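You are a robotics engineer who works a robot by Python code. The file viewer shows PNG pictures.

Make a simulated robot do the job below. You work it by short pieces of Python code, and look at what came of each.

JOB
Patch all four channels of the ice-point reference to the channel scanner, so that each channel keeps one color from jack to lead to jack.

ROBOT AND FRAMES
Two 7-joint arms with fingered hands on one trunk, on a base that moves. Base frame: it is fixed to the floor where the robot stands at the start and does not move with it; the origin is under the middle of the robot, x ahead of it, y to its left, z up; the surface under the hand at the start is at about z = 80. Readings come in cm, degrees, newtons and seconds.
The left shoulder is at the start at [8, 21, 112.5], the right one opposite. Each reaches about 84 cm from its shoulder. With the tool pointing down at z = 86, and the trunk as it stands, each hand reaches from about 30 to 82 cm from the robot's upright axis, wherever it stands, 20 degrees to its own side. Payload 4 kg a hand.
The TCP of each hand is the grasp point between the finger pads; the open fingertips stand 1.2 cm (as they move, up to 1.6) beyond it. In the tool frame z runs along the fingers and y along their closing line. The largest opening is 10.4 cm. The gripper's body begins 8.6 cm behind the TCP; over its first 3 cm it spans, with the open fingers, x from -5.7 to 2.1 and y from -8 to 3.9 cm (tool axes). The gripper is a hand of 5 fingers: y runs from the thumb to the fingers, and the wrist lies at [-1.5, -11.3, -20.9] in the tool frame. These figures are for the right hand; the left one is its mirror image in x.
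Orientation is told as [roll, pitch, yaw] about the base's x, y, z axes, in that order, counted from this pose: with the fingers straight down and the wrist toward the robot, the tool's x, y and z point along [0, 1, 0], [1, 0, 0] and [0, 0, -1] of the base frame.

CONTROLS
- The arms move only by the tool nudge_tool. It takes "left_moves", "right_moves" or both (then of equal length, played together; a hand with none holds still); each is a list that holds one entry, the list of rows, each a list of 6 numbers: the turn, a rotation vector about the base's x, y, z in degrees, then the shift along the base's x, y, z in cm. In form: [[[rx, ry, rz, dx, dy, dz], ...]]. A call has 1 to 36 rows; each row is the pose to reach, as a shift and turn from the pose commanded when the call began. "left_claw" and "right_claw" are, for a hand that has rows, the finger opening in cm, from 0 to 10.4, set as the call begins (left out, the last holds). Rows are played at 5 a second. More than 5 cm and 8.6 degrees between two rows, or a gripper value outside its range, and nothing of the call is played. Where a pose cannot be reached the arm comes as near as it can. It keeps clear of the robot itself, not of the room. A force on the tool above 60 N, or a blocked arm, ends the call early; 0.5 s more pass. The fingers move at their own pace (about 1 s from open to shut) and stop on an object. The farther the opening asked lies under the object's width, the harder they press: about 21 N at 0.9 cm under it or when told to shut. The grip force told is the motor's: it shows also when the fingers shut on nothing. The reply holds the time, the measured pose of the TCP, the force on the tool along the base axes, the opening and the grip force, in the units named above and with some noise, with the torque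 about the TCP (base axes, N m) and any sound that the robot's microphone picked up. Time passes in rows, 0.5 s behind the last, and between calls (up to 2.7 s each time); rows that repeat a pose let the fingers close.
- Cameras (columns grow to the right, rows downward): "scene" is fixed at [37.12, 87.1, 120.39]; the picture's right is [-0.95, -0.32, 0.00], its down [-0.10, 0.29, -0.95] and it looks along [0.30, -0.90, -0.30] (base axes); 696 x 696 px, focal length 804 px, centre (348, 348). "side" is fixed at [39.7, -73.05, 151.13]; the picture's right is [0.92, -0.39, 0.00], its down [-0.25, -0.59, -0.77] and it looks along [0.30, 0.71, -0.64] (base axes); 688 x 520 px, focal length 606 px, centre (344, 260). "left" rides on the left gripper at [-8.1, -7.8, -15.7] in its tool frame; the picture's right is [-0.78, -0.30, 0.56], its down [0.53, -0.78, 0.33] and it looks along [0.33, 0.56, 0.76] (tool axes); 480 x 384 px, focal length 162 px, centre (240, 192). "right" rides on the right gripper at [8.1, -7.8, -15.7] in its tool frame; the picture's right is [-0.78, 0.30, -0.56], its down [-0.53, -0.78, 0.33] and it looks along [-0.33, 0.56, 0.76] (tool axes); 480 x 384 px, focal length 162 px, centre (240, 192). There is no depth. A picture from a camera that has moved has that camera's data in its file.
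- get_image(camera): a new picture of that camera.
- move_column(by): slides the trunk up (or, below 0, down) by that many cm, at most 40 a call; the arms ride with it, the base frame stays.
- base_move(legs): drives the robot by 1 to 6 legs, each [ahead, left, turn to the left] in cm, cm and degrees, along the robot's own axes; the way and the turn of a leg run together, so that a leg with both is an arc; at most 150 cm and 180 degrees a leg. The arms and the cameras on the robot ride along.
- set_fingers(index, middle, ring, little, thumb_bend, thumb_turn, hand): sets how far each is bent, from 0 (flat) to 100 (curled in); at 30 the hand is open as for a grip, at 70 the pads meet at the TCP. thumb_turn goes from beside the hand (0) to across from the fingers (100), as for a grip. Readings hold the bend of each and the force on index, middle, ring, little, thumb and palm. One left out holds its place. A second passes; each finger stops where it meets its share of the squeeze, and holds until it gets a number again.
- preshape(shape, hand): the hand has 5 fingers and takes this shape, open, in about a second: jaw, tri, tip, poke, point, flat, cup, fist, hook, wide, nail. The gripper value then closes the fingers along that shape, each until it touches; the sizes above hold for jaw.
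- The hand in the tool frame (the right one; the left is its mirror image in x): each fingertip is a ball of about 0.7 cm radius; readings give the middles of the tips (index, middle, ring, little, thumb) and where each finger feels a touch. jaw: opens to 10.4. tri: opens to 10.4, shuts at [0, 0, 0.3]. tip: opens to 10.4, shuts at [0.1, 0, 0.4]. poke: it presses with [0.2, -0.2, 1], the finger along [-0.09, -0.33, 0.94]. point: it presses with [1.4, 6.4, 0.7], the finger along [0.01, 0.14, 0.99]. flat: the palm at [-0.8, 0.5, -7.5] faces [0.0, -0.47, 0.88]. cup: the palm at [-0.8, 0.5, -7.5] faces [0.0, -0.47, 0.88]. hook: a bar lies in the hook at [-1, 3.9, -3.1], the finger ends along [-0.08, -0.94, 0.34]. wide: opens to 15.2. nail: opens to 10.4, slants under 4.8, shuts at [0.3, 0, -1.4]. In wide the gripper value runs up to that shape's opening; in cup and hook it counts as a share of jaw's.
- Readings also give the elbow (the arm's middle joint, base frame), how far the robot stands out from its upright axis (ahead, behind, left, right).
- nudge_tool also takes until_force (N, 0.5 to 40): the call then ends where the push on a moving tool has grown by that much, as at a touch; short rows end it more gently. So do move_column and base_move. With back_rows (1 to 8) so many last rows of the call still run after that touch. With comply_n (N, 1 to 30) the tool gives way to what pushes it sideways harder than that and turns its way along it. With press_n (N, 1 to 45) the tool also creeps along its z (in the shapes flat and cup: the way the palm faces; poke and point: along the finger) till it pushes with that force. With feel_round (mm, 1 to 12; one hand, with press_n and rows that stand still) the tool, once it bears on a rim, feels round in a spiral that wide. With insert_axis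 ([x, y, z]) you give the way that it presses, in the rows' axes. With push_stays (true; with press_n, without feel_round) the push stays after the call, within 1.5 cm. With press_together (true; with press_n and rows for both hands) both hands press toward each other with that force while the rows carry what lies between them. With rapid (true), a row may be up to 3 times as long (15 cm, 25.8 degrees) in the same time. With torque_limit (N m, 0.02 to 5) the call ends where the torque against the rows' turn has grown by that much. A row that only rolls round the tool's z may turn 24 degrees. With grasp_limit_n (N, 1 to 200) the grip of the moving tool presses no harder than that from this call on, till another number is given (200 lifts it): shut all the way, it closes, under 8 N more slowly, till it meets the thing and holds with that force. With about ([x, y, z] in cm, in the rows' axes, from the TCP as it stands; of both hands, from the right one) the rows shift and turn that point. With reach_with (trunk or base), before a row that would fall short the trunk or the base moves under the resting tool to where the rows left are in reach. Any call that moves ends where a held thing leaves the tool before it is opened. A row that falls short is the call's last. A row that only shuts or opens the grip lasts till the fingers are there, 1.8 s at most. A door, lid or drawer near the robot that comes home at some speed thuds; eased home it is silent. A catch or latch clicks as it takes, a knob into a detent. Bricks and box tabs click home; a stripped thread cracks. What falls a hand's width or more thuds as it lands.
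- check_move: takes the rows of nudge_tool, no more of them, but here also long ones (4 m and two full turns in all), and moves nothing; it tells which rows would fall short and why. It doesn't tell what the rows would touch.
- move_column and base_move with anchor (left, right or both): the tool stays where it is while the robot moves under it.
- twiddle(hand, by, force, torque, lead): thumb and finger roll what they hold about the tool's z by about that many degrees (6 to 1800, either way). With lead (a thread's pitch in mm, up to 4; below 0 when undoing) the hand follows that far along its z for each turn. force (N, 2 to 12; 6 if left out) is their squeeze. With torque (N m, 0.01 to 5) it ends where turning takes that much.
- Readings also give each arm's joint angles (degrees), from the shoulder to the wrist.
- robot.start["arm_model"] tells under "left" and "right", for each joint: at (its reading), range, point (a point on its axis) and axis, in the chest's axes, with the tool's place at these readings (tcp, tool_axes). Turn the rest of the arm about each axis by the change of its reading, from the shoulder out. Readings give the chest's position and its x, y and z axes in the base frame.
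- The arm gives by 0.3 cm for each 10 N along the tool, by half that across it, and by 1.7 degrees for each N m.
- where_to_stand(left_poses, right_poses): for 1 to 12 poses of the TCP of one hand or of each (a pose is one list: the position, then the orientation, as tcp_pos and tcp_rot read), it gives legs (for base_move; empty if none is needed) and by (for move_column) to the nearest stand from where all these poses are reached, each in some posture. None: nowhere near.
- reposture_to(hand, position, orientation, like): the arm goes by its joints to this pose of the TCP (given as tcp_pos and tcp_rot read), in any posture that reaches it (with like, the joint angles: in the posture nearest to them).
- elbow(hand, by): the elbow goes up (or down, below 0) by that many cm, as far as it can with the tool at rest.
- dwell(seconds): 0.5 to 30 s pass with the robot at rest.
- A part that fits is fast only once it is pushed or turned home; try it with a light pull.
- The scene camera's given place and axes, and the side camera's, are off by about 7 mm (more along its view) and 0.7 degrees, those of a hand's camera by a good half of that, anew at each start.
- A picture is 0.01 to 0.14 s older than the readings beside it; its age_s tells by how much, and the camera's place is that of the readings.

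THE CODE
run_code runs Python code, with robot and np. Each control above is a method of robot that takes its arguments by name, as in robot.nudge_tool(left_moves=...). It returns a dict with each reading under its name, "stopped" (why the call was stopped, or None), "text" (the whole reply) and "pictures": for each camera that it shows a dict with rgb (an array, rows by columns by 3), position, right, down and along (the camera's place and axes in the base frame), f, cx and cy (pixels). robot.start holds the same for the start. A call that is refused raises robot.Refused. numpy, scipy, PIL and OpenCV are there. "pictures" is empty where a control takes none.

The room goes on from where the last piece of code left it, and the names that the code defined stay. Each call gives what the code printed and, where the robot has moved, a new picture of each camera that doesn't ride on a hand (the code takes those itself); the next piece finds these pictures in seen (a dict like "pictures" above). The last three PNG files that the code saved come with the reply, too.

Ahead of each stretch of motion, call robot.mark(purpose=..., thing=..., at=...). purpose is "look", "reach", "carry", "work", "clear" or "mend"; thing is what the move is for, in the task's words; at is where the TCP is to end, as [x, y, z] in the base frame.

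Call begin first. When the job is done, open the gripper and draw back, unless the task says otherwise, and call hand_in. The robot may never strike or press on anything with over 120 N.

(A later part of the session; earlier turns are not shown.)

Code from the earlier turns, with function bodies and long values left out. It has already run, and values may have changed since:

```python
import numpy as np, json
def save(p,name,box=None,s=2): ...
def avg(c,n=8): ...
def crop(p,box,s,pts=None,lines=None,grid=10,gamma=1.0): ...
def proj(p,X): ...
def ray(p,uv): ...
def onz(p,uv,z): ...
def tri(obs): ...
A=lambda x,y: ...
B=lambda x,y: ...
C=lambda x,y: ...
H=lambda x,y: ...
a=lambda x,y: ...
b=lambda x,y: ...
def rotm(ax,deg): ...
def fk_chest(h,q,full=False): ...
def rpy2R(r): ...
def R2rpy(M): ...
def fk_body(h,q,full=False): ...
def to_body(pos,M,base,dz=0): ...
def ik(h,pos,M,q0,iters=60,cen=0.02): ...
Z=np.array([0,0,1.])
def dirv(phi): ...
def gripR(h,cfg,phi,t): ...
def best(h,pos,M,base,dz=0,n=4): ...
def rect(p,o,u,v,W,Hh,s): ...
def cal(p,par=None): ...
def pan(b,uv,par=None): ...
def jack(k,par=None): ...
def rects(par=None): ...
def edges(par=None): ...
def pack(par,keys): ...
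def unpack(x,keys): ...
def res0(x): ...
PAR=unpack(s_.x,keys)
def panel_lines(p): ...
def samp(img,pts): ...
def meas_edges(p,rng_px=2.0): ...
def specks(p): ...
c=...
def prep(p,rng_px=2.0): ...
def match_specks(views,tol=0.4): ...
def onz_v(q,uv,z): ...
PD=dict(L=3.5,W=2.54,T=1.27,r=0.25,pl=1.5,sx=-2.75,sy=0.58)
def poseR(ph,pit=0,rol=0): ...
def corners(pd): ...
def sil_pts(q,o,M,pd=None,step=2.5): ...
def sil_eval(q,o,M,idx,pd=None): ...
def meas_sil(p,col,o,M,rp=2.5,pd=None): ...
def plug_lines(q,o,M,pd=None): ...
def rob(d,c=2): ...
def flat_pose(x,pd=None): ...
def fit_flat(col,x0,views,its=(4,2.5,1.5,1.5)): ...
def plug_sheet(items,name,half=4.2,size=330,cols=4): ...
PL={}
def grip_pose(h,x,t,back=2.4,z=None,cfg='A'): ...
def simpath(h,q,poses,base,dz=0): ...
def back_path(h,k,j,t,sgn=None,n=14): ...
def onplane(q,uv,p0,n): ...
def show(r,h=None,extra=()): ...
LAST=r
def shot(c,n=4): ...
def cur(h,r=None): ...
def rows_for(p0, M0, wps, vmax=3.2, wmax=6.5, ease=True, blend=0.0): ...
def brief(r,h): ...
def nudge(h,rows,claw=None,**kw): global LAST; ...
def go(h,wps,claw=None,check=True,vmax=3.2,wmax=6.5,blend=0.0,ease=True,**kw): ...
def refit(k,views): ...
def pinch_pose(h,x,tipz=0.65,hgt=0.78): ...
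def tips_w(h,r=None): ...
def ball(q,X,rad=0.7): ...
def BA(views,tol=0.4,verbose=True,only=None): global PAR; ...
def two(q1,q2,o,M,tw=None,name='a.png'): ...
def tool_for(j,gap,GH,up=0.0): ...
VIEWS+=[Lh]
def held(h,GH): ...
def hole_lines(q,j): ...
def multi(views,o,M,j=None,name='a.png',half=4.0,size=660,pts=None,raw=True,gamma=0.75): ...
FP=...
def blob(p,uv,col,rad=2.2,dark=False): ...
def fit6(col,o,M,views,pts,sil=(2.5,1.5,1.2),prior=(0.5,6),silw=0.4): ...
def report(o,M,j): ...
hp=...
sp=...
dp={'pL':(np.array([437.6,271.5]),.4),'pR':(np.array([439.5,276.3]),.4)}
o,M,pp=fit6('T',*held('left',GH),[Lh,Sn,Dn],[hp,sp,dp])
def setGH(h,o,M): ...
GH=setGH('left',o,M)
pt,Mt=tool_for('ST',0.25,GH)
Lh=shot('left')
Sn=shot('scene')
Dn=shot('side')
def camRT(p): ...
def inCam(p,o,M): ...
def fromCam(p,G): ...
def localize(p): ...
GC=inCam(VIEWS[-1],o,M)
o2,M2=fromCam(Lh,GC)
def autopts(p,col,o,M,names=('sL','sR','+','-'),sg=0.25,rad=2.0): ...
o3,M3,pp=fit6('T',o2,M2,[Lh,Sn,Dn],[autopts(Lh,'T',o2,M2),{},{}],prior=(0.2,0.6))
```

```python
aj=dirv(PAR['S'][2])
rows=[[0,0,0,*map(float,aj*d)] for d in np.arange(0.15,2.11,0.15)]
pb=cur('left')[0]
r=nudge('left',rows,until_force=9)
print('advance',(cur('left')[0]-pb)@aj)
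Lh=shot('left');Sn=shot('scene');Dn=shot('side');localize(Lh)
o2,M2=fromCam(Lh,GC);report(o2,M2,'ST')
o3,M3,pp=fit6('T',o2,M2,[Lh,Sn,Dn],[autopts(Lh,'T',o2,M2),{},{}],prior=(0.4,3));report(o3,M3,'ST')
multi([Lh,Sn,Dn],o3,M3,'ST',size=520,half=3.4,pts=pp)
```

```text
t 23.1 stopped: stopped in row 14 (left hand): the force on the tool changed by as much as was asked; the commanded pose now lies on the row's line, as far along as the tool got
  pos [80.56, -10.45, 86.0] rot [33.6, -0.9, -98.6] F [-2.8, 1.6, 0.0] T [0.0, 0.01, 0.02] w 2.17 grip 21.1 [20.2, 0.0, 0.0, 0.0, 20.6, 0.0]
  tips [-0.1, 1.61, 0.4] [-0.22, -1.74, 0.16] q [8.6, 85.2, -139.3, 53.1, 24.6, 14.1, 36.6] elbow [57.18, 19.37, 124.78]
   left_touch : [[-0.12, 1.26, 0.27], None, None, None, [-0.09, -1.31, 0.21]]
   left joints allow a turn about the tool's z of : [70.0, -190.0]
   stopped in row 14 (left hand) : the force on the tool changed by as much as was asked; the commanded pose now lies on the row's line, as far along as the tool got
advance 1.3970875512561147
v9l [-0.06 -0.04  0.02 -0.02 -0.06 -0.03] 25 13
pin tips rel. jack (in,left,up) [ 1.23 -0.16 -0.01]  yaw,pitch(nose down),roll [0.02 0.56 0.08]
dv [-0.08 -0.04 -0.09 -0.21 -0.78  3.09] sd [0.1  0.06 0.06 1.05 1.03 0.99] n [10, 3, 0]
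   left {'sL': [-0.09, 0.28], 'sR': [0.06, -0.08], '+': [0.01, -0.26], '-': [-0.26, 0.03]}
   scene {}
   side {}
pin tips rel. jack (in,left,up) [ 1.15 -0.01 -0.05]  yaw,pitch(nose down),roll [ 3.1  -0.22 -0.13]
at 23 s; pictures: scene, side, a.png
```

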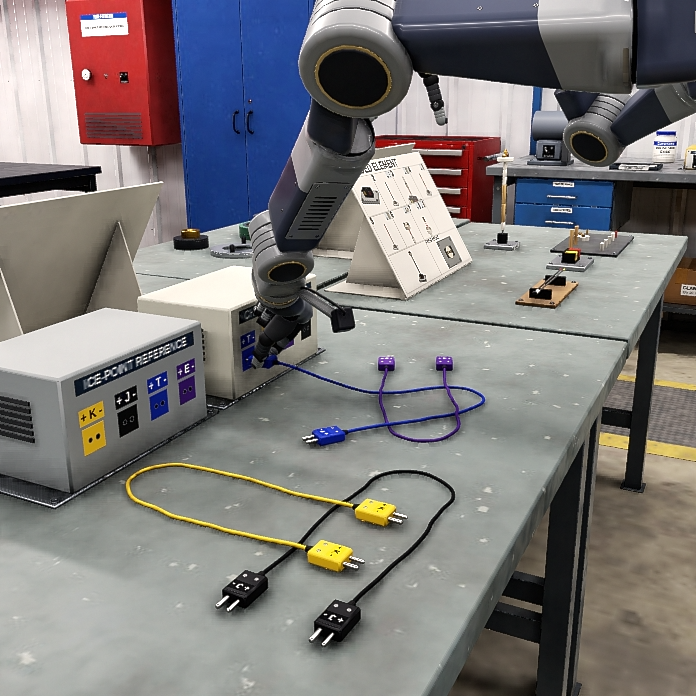

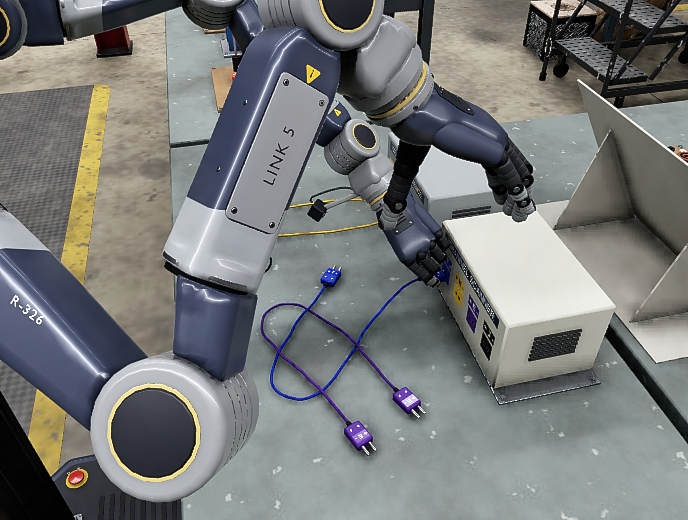

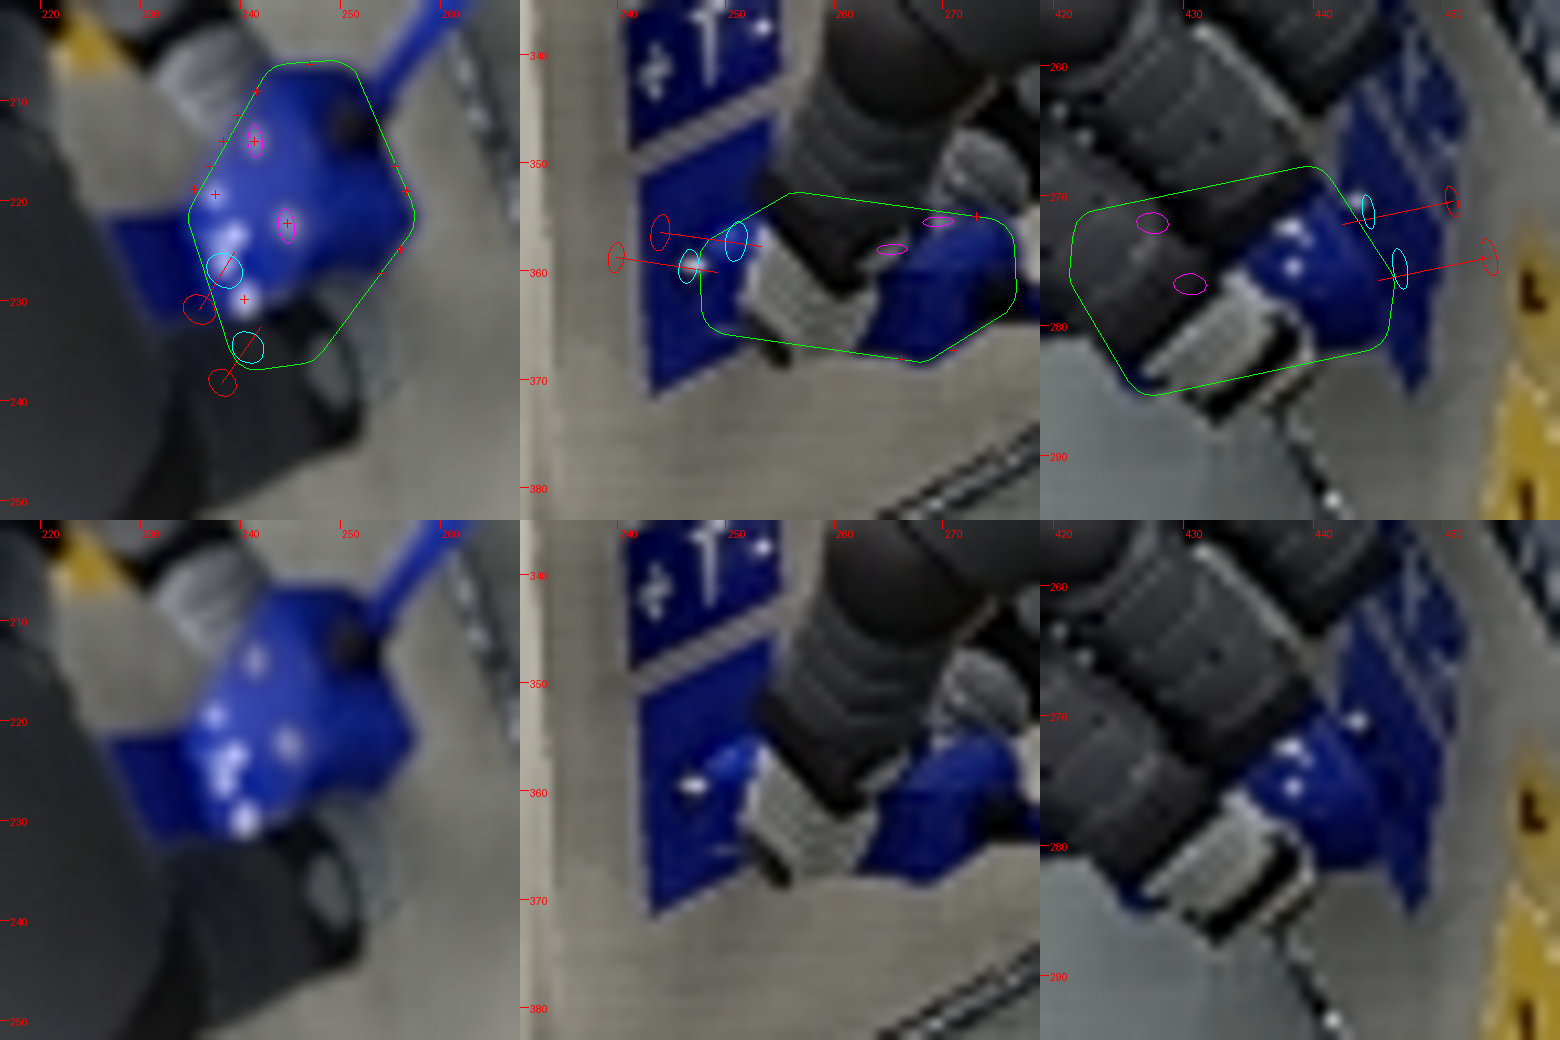

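```python
lj=dirv(PAR['S'][2]+90)
rows=[[0,0,0,*map(float,aj*d+lj*min(0.17,d*1.0))] for d in np.arange(0.1,1.21,0.1)]
pb=cur('left')[0]
r=nudge('left',rows,until_force=16)
print('advance',(cur('left')[0]-pb)@aj)
Lh=shot('left');Sn=shot('scene');Dn=shot('side');localize(Lh)
o2,M2=fromCam(Lh,GC);report(o2,M2,'ST')
o3,M3,pp=fit6('T',o2,M2,[Lh,Sn,Dn],[autopts(Lh,'T',o2,M2,rad=2.5),{},{}],prior=(0.4,3));report(o3,M3,'ST')
multi([Lh,Sn,Dn],o3,M3,'ST',size=520,half=3.4,pts=pp)
```

```text
t 25.8 stopped: None
  pos [81.07, -10.49, 86.01] rot [33.5, -0.7, -99.0] F [-13.4, 2.9, 2.3] T [0.04, 0.07, 0.01] w 2.13 grip 20.5 [19.8, 0.0, 0.0, 0.1, 20.9, 0.1]
  tips [-0.08, 1.67, 0.29] [-0.22, -1.74, 0.16] q [8.3, 83.8, -137.9, 50.0, 17.4, 16.0, 42.4] elbow [57.13, 19.04, 123.92]
   left_touch : [[-0.15, 1.29, 0.27], None, None, None, [-0.18, -1.16, 0.26]]
   left joints allow a turn about the tool's z of : [60.0, -180.0]
   heard : snap
advance 0.5099687654151687
v10l [-0.01 -0.05 -0.07  0.04 -0.01 -0.03] 25 14
pin tips rel. jack (in,left,up) [ 1.71 -0.12 -0.05]  yaw,pitch(nose down),roll [-0.4   0.62  0.19]
dv [-0.05 -0.09 -0.11 -0.16 -1.03  3.22] sd [0.06 0.03 0.03 1.07 1.05 1.01] n [10, 3, 1]
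   left {'sL': [-0.02, 0.17], 'sR': [-0.16, 0.15], '+': [-0.04, -0.35], '-': [-0.21, -0.01]}
   scene {}
   side {}
pin tips rel. jack (in,left,up) [ 1.65 -0.01 -0.1 ]  yaw,pitch(nose down),roll [ 2.82 -0.41  0.04]
at 26 s; pictures: scene, side, a.png
```

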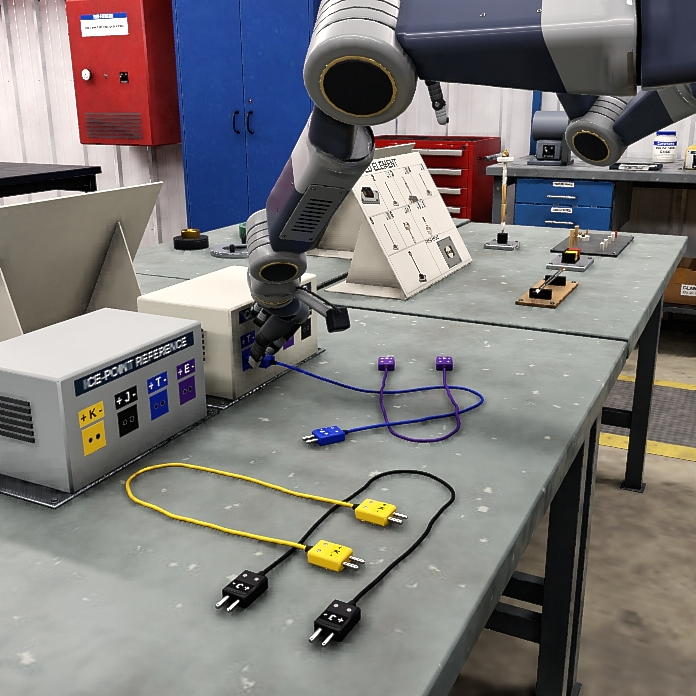

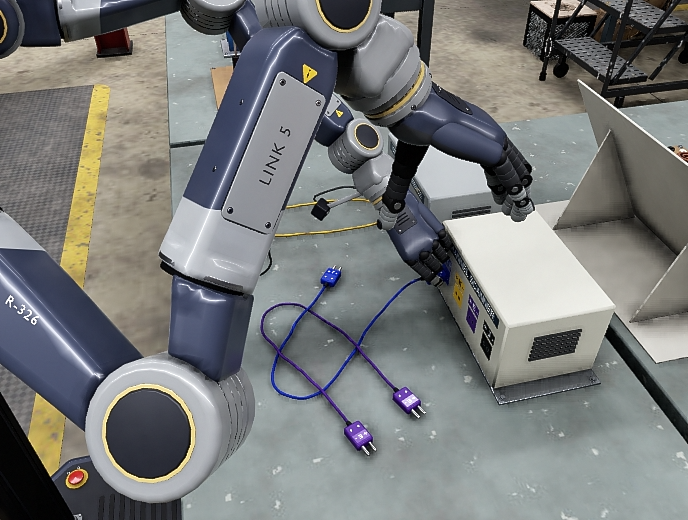

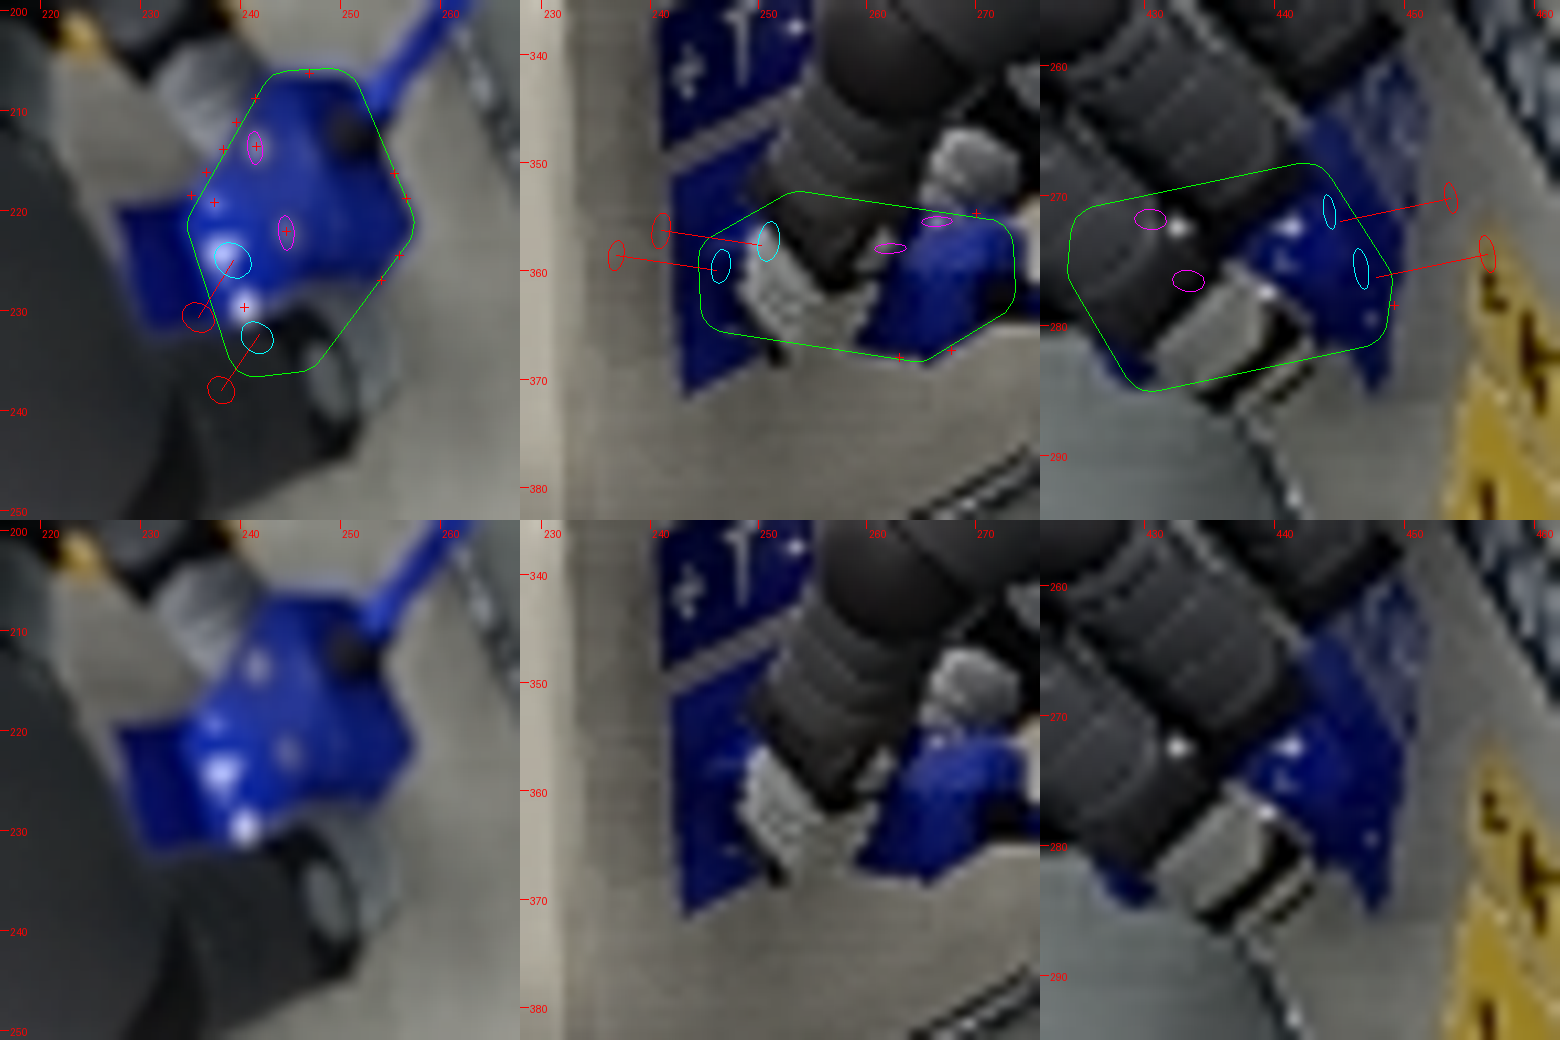

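```python
print(PL['T1']);x=refit('T1',[Sn,Dn])
r=nudge('left',[[0,0,0,*map(float,-aj*d)] for d in(0.25,0.5,0.7)])
p0,M0=cur('left');p,M=pinch_pose('left',PL['T1'],tipz=0.37,hgt=0.76)
robot.mark(purpose='clear',thing='blue plug in the scanner',at=[float(v) for v in p0-aj*2.5+Z*3])
rows=[[0.]*6]*2+rows_for(p0,M0,[(p0-aj*2.0+Z*3,M0)],vmax=1.5,ease=False)
r=nudge('left',rows,claw=4.0)
robot.mark(purpose='reach',thing='second blue lead plug',at=[float(v) for v in p])
r=go('left',[(p+Z*5.5,M),(p+Z*2.5,M)],claw=4.0,vmax=2.5,blend=0.7)
Lh=shot('left');Sn=shot('scene');Dn=shot('side');localize(Lh)
x=refit('T1',[Lh,Sn,Dn])
Mj=poseR(PAR['S'][2])
o3,M3,pp=fit6('T',jack('ST'),Mj,[Lh,Sn,Dn],[{},{},{}],prior=(0.3,3));report(o3,M3,'ST')
multi([Lh,Sn,Dn],o3,M3,'ST',size=480,half=3.4,pts=pp,name='b.png')
multi([Lh,Sn],*flat_pose(x),size=480,half=5,raw=False)
```

```text
[68.69  2.03 43.77  0.  ]
T1 [68.72  2.05 43.17 -0.  ] 0.17 [21, 12]
t 26.5 stopped: None
  pos [80.97, -10.37, 86.02] rot [33.7, -0.8, -98.7] F [-4.8, 0.4, 1.6] T [-0.05, 0.0, -0.01] w 2.13 grip 21.0 [20.1, 0.0, 0.0, 0.0, 19.5, 0.0]
  tips [-0.08, 1.67, 0.29] [-0.08, -1.7, 0.18] q [9.1, 83.9, -137.1, 51.6, 17.2, 14.6, 41.6] elbow [57.14, 19.36, 124.28]
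   left_touch : [[-0.09, 1.35, 0.43], None, None, None, [-0.12, -1.16, 0.15]]
   left joints allow a turn about the tool's z of : [70.0, -190.0]
t 29.6 stopped: None
  pos [79.2, -9.75, 88.82] rot [34.4, -1.0, -98.7] F [0.0, 0.4, 0.9] T [0.03, 0.0, -0.01] w 4.06 grip 0.0 [0.0, 0.0, 0.0, 0.0, 0.0, 0.0]
  tips [0.03, 2.67, 0.38] [-0.07, -2.84, 0.26] q [13.1, 89.5, -135.8, 62.5, 17.2, 9.8, 41.4] elbow [56.97, 21.91, 126.99]
   left joints allow a turn about the tool's z of : [260.0, -220.0]
t 32.8 stopped: None
  pos [66.84, 0.32, 83.9] rot [34.7, 0.3, -47.1] F [-0.3, -0.1, 0.4] T [0.02, 0.02, 0.01] w 4.06 grip 0.0 [0.1, 0.0, 0.0, 0.0, 0.0, 0.0]
  tips [0.03, 2.67, 0.38] [-0.07, -2.84, 0.26] q [24.0, 71.2, -125.8, 94.9, 8.9, -65.5, 62.2] elbow [54.34, 27.12, 117.06]
   left joints allow a turn about the tool's z of : [50.0, -160.0]
v11l [-0.01 -0.02  0.1   0.    0.06  0.05] 66 20
T1 [68.7   2.05 44.4  -0.02] 0.17 [18, 21, 12]
dv [-0.04 -0.07  0.    0.62 -1.11 -0.7 ] sd [0.04 0.02 0.02 1.36 1.14 1.4 ] n [5, 11, 14]
   left {}
   scene {}
   side {}
pin tips rel. jack (in,left,up) [ 1.45 -0.12  0.07]  yaw,pitch(nose down),roll [-0.71 -1.11  0.63]
at 33 s; pictures: scene, side, b.png, a.png
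```

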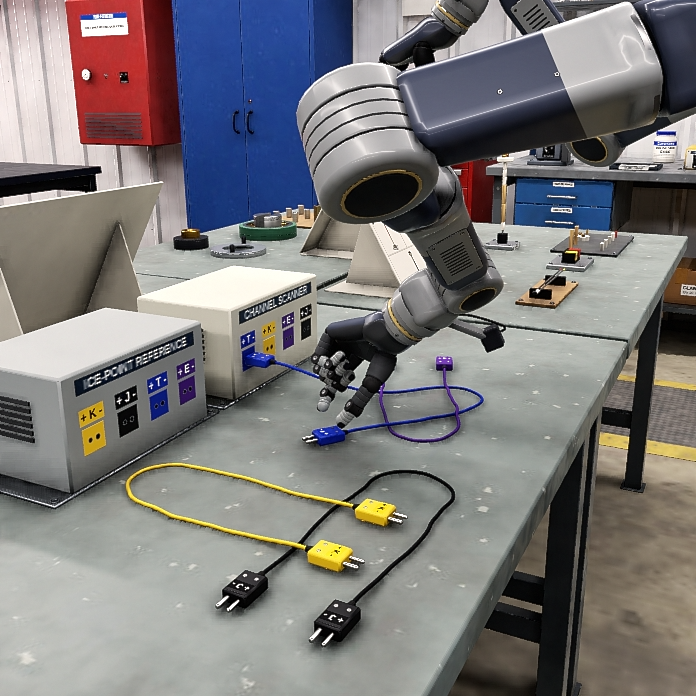

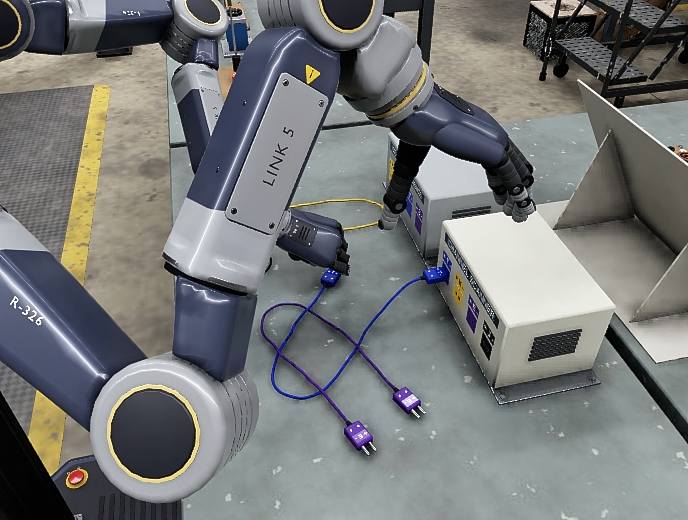

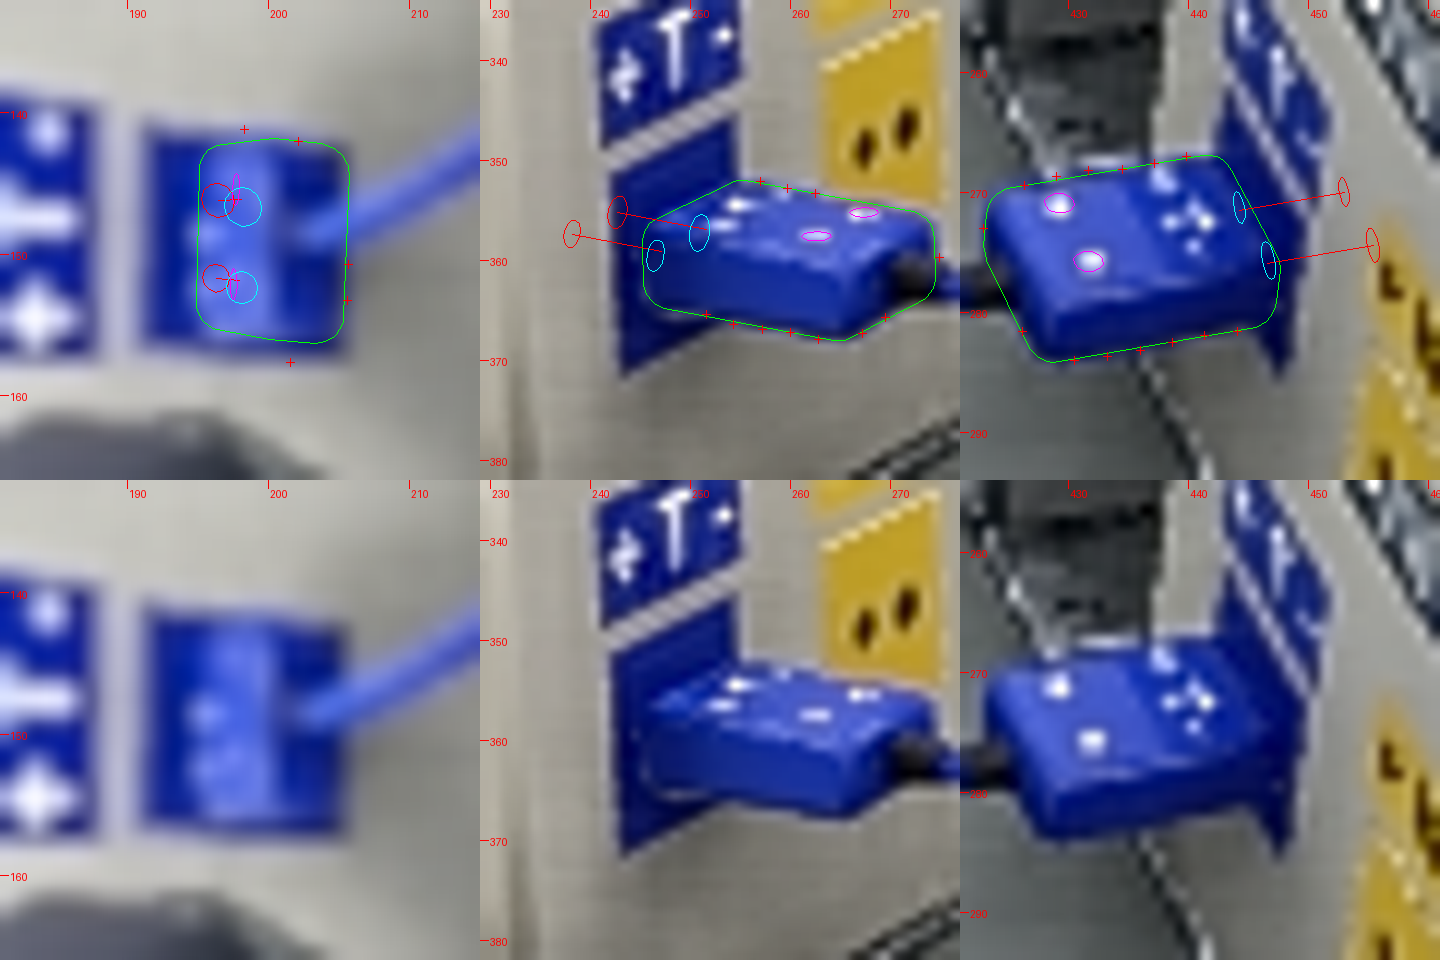

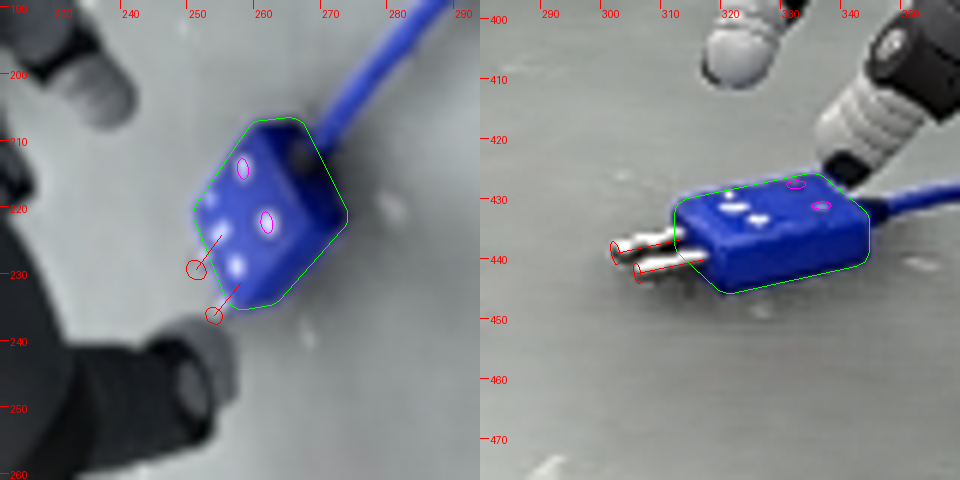

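```python
VIEWS.append(Lh)
def descend(h,k,hgt=0.77,claw=None):
    p,M=pinch_pose(h,PL[k],tipz=0.35,hgt=hgt);p0,M0=cur(h)
    r=nudge(h,rows_for(p0,M0,[(p+Z*1.2,M),(p,M)],vmax=0.8,wmax=3,ease=False),claw=claw,until_force=4)
    o,Mp=flat_pose(PL[k]);G=[M.T@(o-p),M.T@Mp];G[0][1]=-0.05
    return tuple(G)
def vantage(h,j,GH,gap):
    return tool_for(j,gap,GH)
GH=descend('left','T1');print(GH[0])
assert LAST['stopped'] is None
p0,M0=cur('left');pt,Mt=tool_for('IT',0.8,GH)
robot.mark(purpose='carry',thing='blue lead plug to the reference blue jack',at=[float(v) for v in tool_for('IT',-1.5,GH)[0]])
rows=[[0.]*6]*5+rows_for(p0,M0,[(p0+Z*2.5,M0),(pt-aj*2.5+Z*0.5,Mt),(pt,Mt)],vmax=1.8,wmax=5.5,blend=0.7)
c=robot.check_move(left_moves=[rows]);print(c['text'][:200]);assert 'every row is in reach' in c['text']
r=nudge('left',rows,claw=0)
Lh=shot('left');Sn=shot('scene');Dn=shot('side');localize(Lh)
o2,M2=fromCam(Lh,GC)
o3,M3,pp=fit6('T',o2,M2,[Lh,Sn,Dn],[autopts(Lh,'T',o2,M2,rad=2.5),{},{}],prior=(0.3,3));report(o3,M3,'IT')
multi([Lh,Sn,Dn],o3,M3,'IT',size=520,half=3.4,pts=pp)
```

```text
t 34.8 stopped: stopped in row 4 (left hand): the force on the tool changed by as much as was asked; the commanded pose now lies on the row's line, as far along as the tool got
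  pos [67.25, 0.4, 81.1] rot [35.0, 0.0, -45.1] F [-0.1, -0.9, 1.8] T [0.02, -0.02, 0.01] w 3.84 grip 0.1 [0.7, 0.0, 0.0, 0.0, 1.0, 0.1]
  tips [0.03, 2.67, 0.38] [0.14, -2.79, 0.28] q [22.8, 66.9, -126.4, 89.9, 5.9, -65.2, 64.1] elbow [54.37, 26.27, 114.6]
   left_touch : [[-0.33, 2.93, 1.17], None, None, None, [-0.29, -3.23, 1.22]]
   left joints allow a turn about the tool's z of : [50.0, -150.0]
   stopped in row 4 (left hand) : the force on the tool changed by as much as was asked; the commanded pose now lies on the row's line, as far along as the tool got
[ 1.73 -0.05  1.72]
Traceback (most recent call last):
  File "code31", line 11, in <module>
    assert LAST['stopped'] is None
           ^^^^^^^^^^^^^^^^^^^^^^^
AssertionError
at 35 s; pictures: scene, side
```

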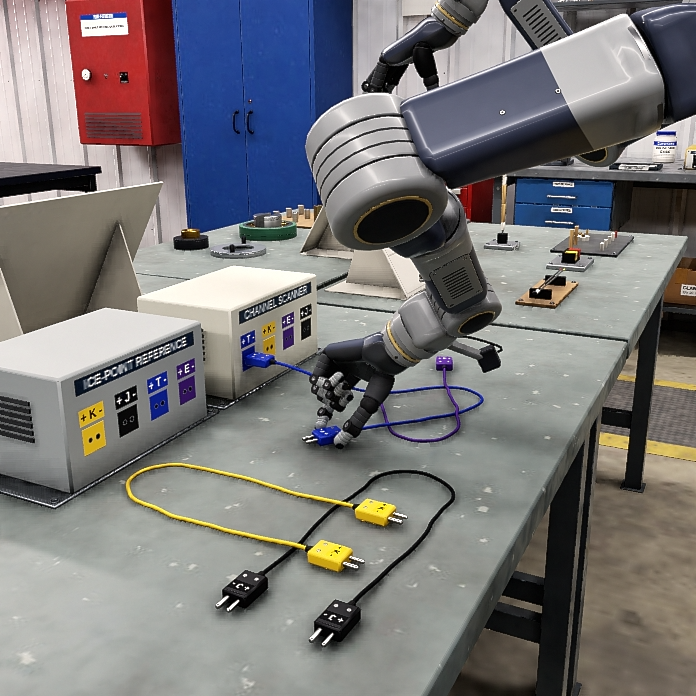

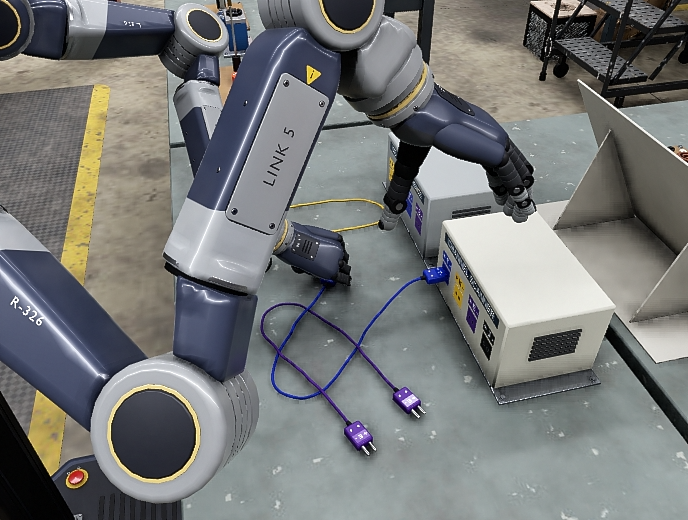

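```python
p0,M0=cur('left');GH=(np.array([1.6,-0.05,1.68]),GH[1]);pt,Mt=tool_for('IT',0.8,GH)
robot.mark(purpose='carry',thing='blue lead plug to the reference blue jack',at=[float(v) for v in tool_for('IT',-1.5,GH)[0]])
rows=[[0,0,0,0,0,0.08]]*5+rows_for(p0,M0,[(p0+Z*2.5,M0),(pt-aj*2.5+Z*0.5,Mt),(pt,Mt)],vmax=1.8,wmax=5.5,blend=0.7)
c=robot.check_move(left_moves=[rows]);print(c['text'][:200]);assert 'every row is in reach' in c['text']
r=nudge('left',rows,claw=0)
Lh=shot('left');Sn=shot('scene');Dn=shot('side');localize(Lh)
o2,M2=fromCam(Lh,GC)
o3,M3,pp=fit6('T',o2,M2,[Lh,Sn,Dn],[autopts(Lh,'T',o2,M2,rad=2.5),{},{}],prior=(0.3,3));report(o3,M3,'IT')
multi([Lh,Sn,Dn],o3,M3,'IT',size=520,half=3.4,pts=pp)
```

```text
every row is in reach
left fingertips at the last pose, as now bent (base frame): [[81.3, 6.2, 85.8], [79.6, 9.6, 90.4], [80.5, 9.8, 92.0], [81.1, 9.9, 93.2], [82.2, 11.6, 85.9]]
t 40.2 stopped: None
  pos [81.48, 8.91, 86.05] rot [35.3, -0.1, -99.1] F [-0.1, 0.1, -0.3] T [-0.01, -0.01, 0.03] w 1.98 grip 21.1 [19.0, 0.0, 0.1, 0.0, 19.0, 0.0]
  tips [-0.33, 1.71, 0.44] [0.28, -1.59, 0.17] q [40.5, 80.5, -125.2, 59.8, -12.1, 26.7, 41.7] elbow [51.56, 35.12, 121.92]
   left_touch : [[-0.35, 1.32, 0.38], None, None, None, [0.2, -1.14, 0.29]]
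   left joints allow a turn about the tool's z of : [230.0, -290.0]
v12l [ 0.03 -0.07  0.05  0.03 -0.   -0.04] 78 15
dv [ 0.12 -0.1   0.02  4.75  0.29 -4.15] sd [0.07 0.04 0.04 0.92 0.83 1.15] n [11, 10, 0]
   left {'sL': [-0.07, -0.1], 'sR': [-0.21, 0.19], '+': [-0.25, -0.05]}
   scene {}
   side {}
pin tips rel. jack (in,left,up) [-0.77 -0.43  0.14]  yaw,pitch(nose down),roll [-4.48 -0.53  5.81]
at 40 s; pictures: scene, side, a.png
```

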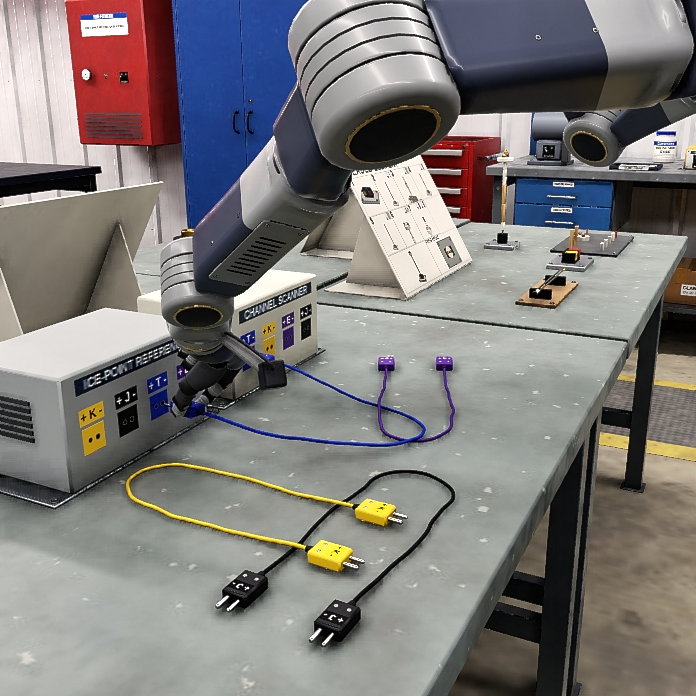

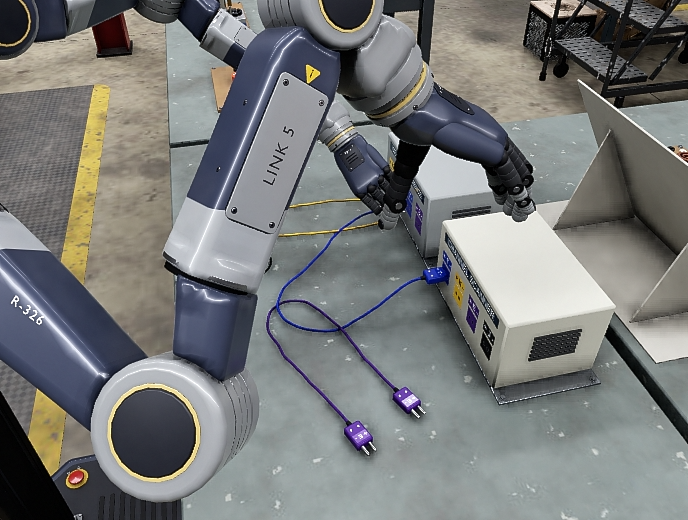

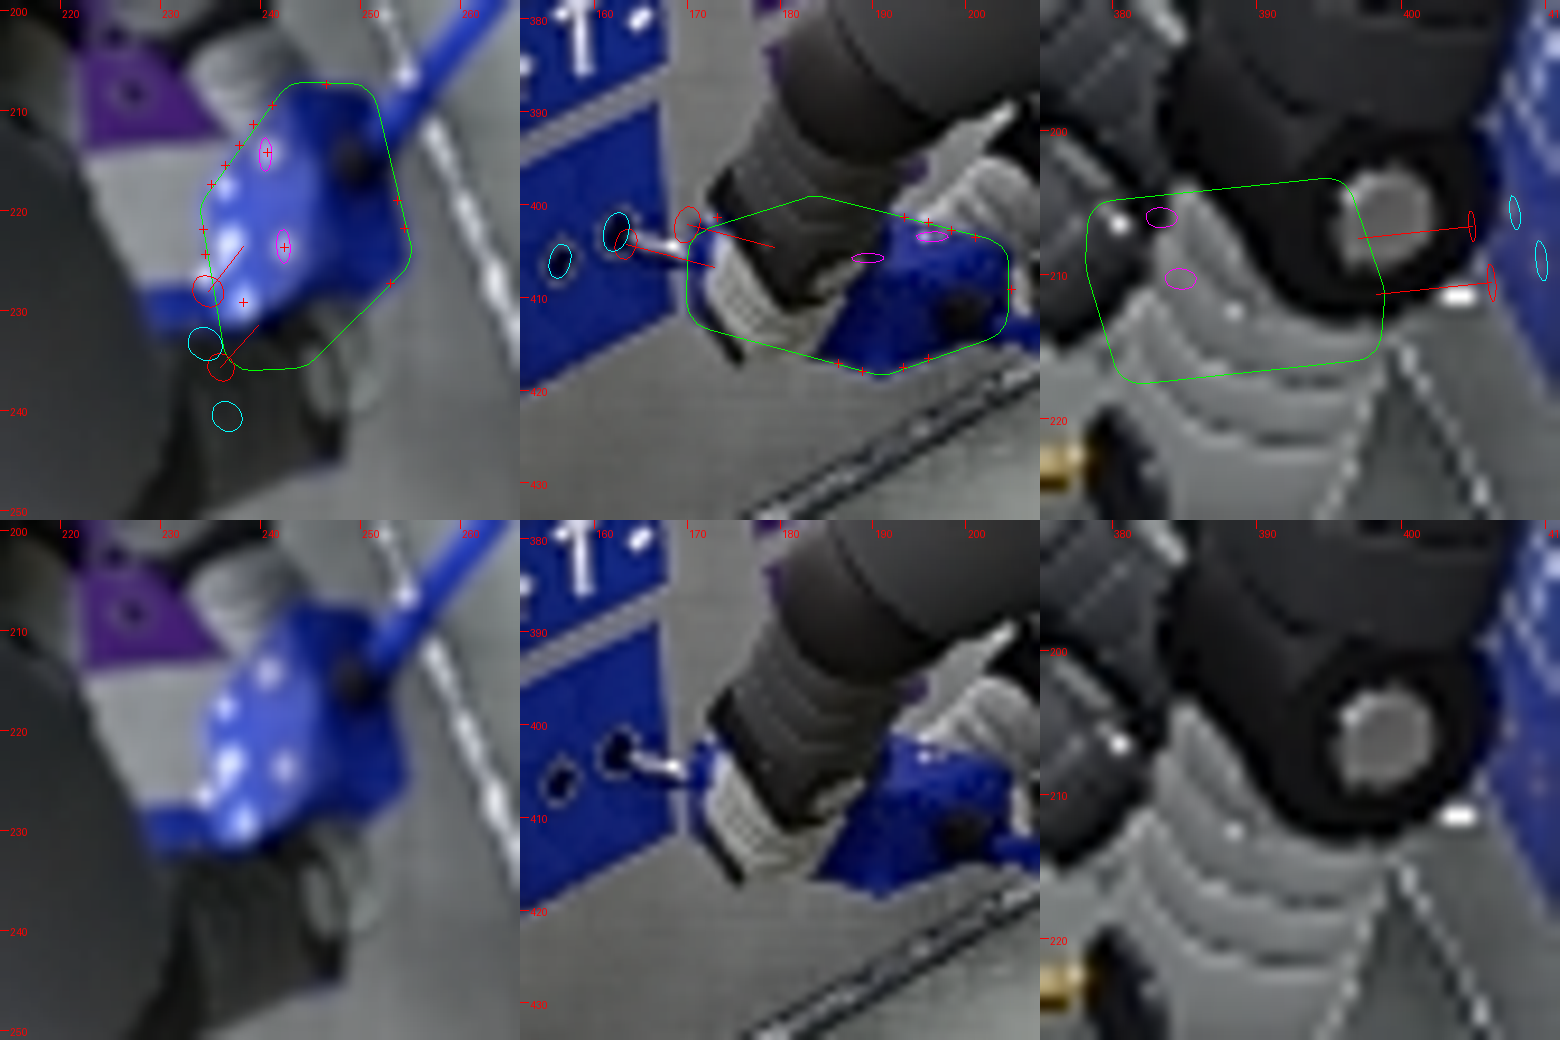

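```python
hp=autopts(Lh,'T',o3,M3,rad=1.8)
o4,M4,pp=fit6('T',o3,M3,[Lh,Sn,Dn],[hp,{'pL':(np.array([163.3,404.3]),.4)},{'pR':(np.array([405.9,211.3]),.5)}],prior=(0.3,8),sil=(1.5,1.2));report(o4,M4,'IT')
multi([Lh,Sn,Dn],o4,M4,'IT',size=520,half=3.4,pts=pp)
```

```text
dv [ 0.02 -0.02 -0.01  0.43  0.4  -1.34] sd [0.05 0.03 0.02 0.88 0.54 0.73] n [10, 8, 0]
   left {'sL': [-0.18, -0.09], 'sR': [-0.12, 0.12], '+': [-0.34, -0.27], '-': [0.13, 0.56]}
   scene {'pL': [0.58, 0.03]}
   side {'pR': [0.49, -0.18]}
pin tips rel. jack (in,left,up) [-0.77 -0.53  0.09]  yaw,pitch(nose down),roll [-5.76  0.01  6.25]
at 40 s; pictures: a.png
```

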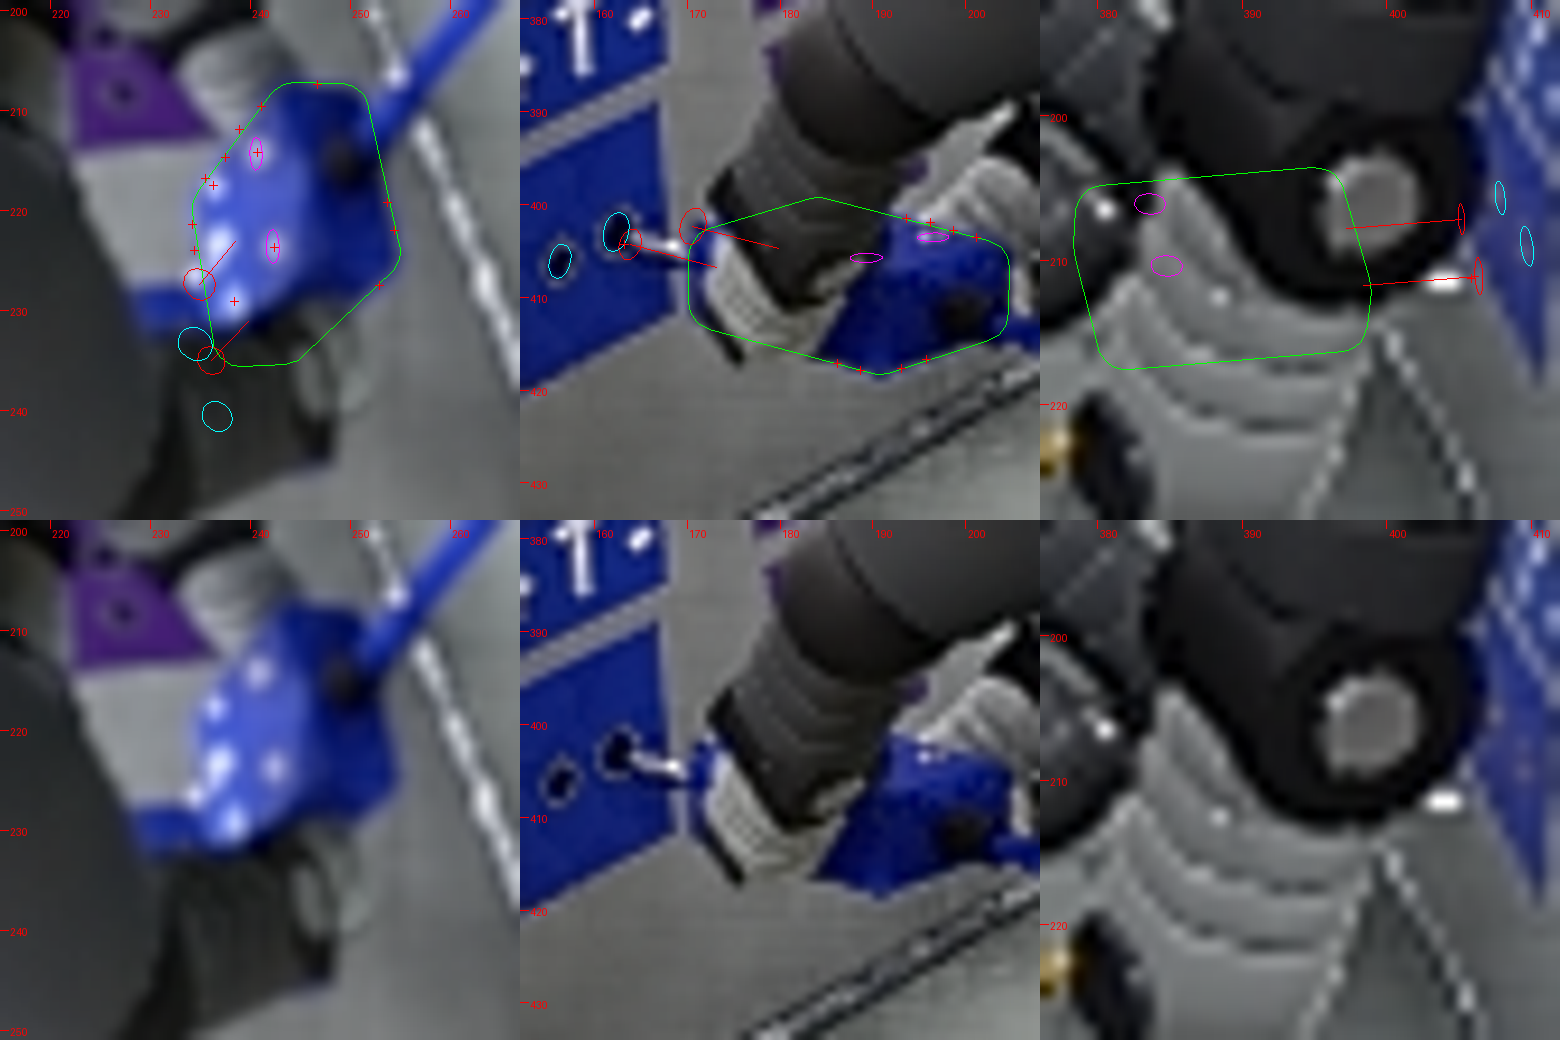

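```python
def align(h,o,M,j,gap,dl=0,du=0):
    Mj=poseR(PAR[j[0]][2]);oj=jack(j)-Mj[:,0]*(PD['pl']+gap)+Mj[:,1]*dl+Z*du
    p0,M0=cur(h);dR=Mj@M.T
    return oj+dR@(p0-o),dR@M0
def look(h,col,j,G,prior=(0.2,1.5),rad=2.0,man=None,names=('sL','sR','+','-'),extra=None,fixed=('scene','side'),half=3.4):
    global Hh,Sn,Dn
    Hh=shot(h);Sn=shot('scene');Dn=shot('side');localize(Hh)
    o,M=fromCam(Hh,G);report(o,M,j)
    o,M,pp=fit6(col,o,M,[Hh,Sn,Dn],[autopts(Hh,col,o,M,names=names,rad=rad),{},{}],prior=prior);report(o,M,j)
    multi([Hh,Sn,Dn],o,M,j,size=520,half=half,pts=pp)
    return o,M
VIEWS.append(Lh)
GC2=inCam(Lh,o4,M4)
robot.mark(purpose='work',thing='blue plug into the reference blue jack',at=[float(v) for v in align('left',o4,M4,'IT',-1.5)[0]])
r=go('left',[align('left',o4,M4,'IT',0.3)],vmax=0.3,wmax=2,ease=False)
o,M=look('left','T','IT',GC2)
```

```text
t 41.4 stopped: None
  pos [82.09, 8.94, 86.04] rot [34.5, -6.0, -93.6] F [0.6, 0.5, -0.9] T [0.0, 0.03, 0.01] w 1.97 grip 21.1 [19.3, 0.1, 0.0, 0.0, 19.4, 0.1]
  tips [-0.17, 1.69, 0.35] [-0.21, -1.68, 0.27] q [42.9, 77.0, -121.7, 59.0, -9.7, 26.1, 41.4] elbow [50.73, 35.86, 119.68]
   left_touch : [[-0.16, 1.36, 0.41], None, None, None, [-0.07, -1.2, 0.3]]
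   left joints allow a turn about the tool's z of : [230.0, -260.0]
v13l [ 0.01 -0.04 -0.02  0.19 -0.04 -0.15] 82 15
pin tips rel. jack (in,left,up) [-0.33 -0.13  0.04]  yaw,pitch(nose down),roll [-0.43  0.04  0.38]
dv [-0.3   0.12  0.01 -2.68  0.99  5.07] sd [0.06 0.05 0.04 1.08 0.84 1.01] n [10, 8, 0]
   left {'sR': [0.17, 0.24], '-': [-0.23, -0.55]}
   scene {}
   side {}
pin tips rel. jack (in,left,up) [-0.64  0.31 -0.02]  yaw,pitch(nose down),roll [ 4.63  1.11 -2.25]
at 41 s; pictures: scene, side, a.png
```

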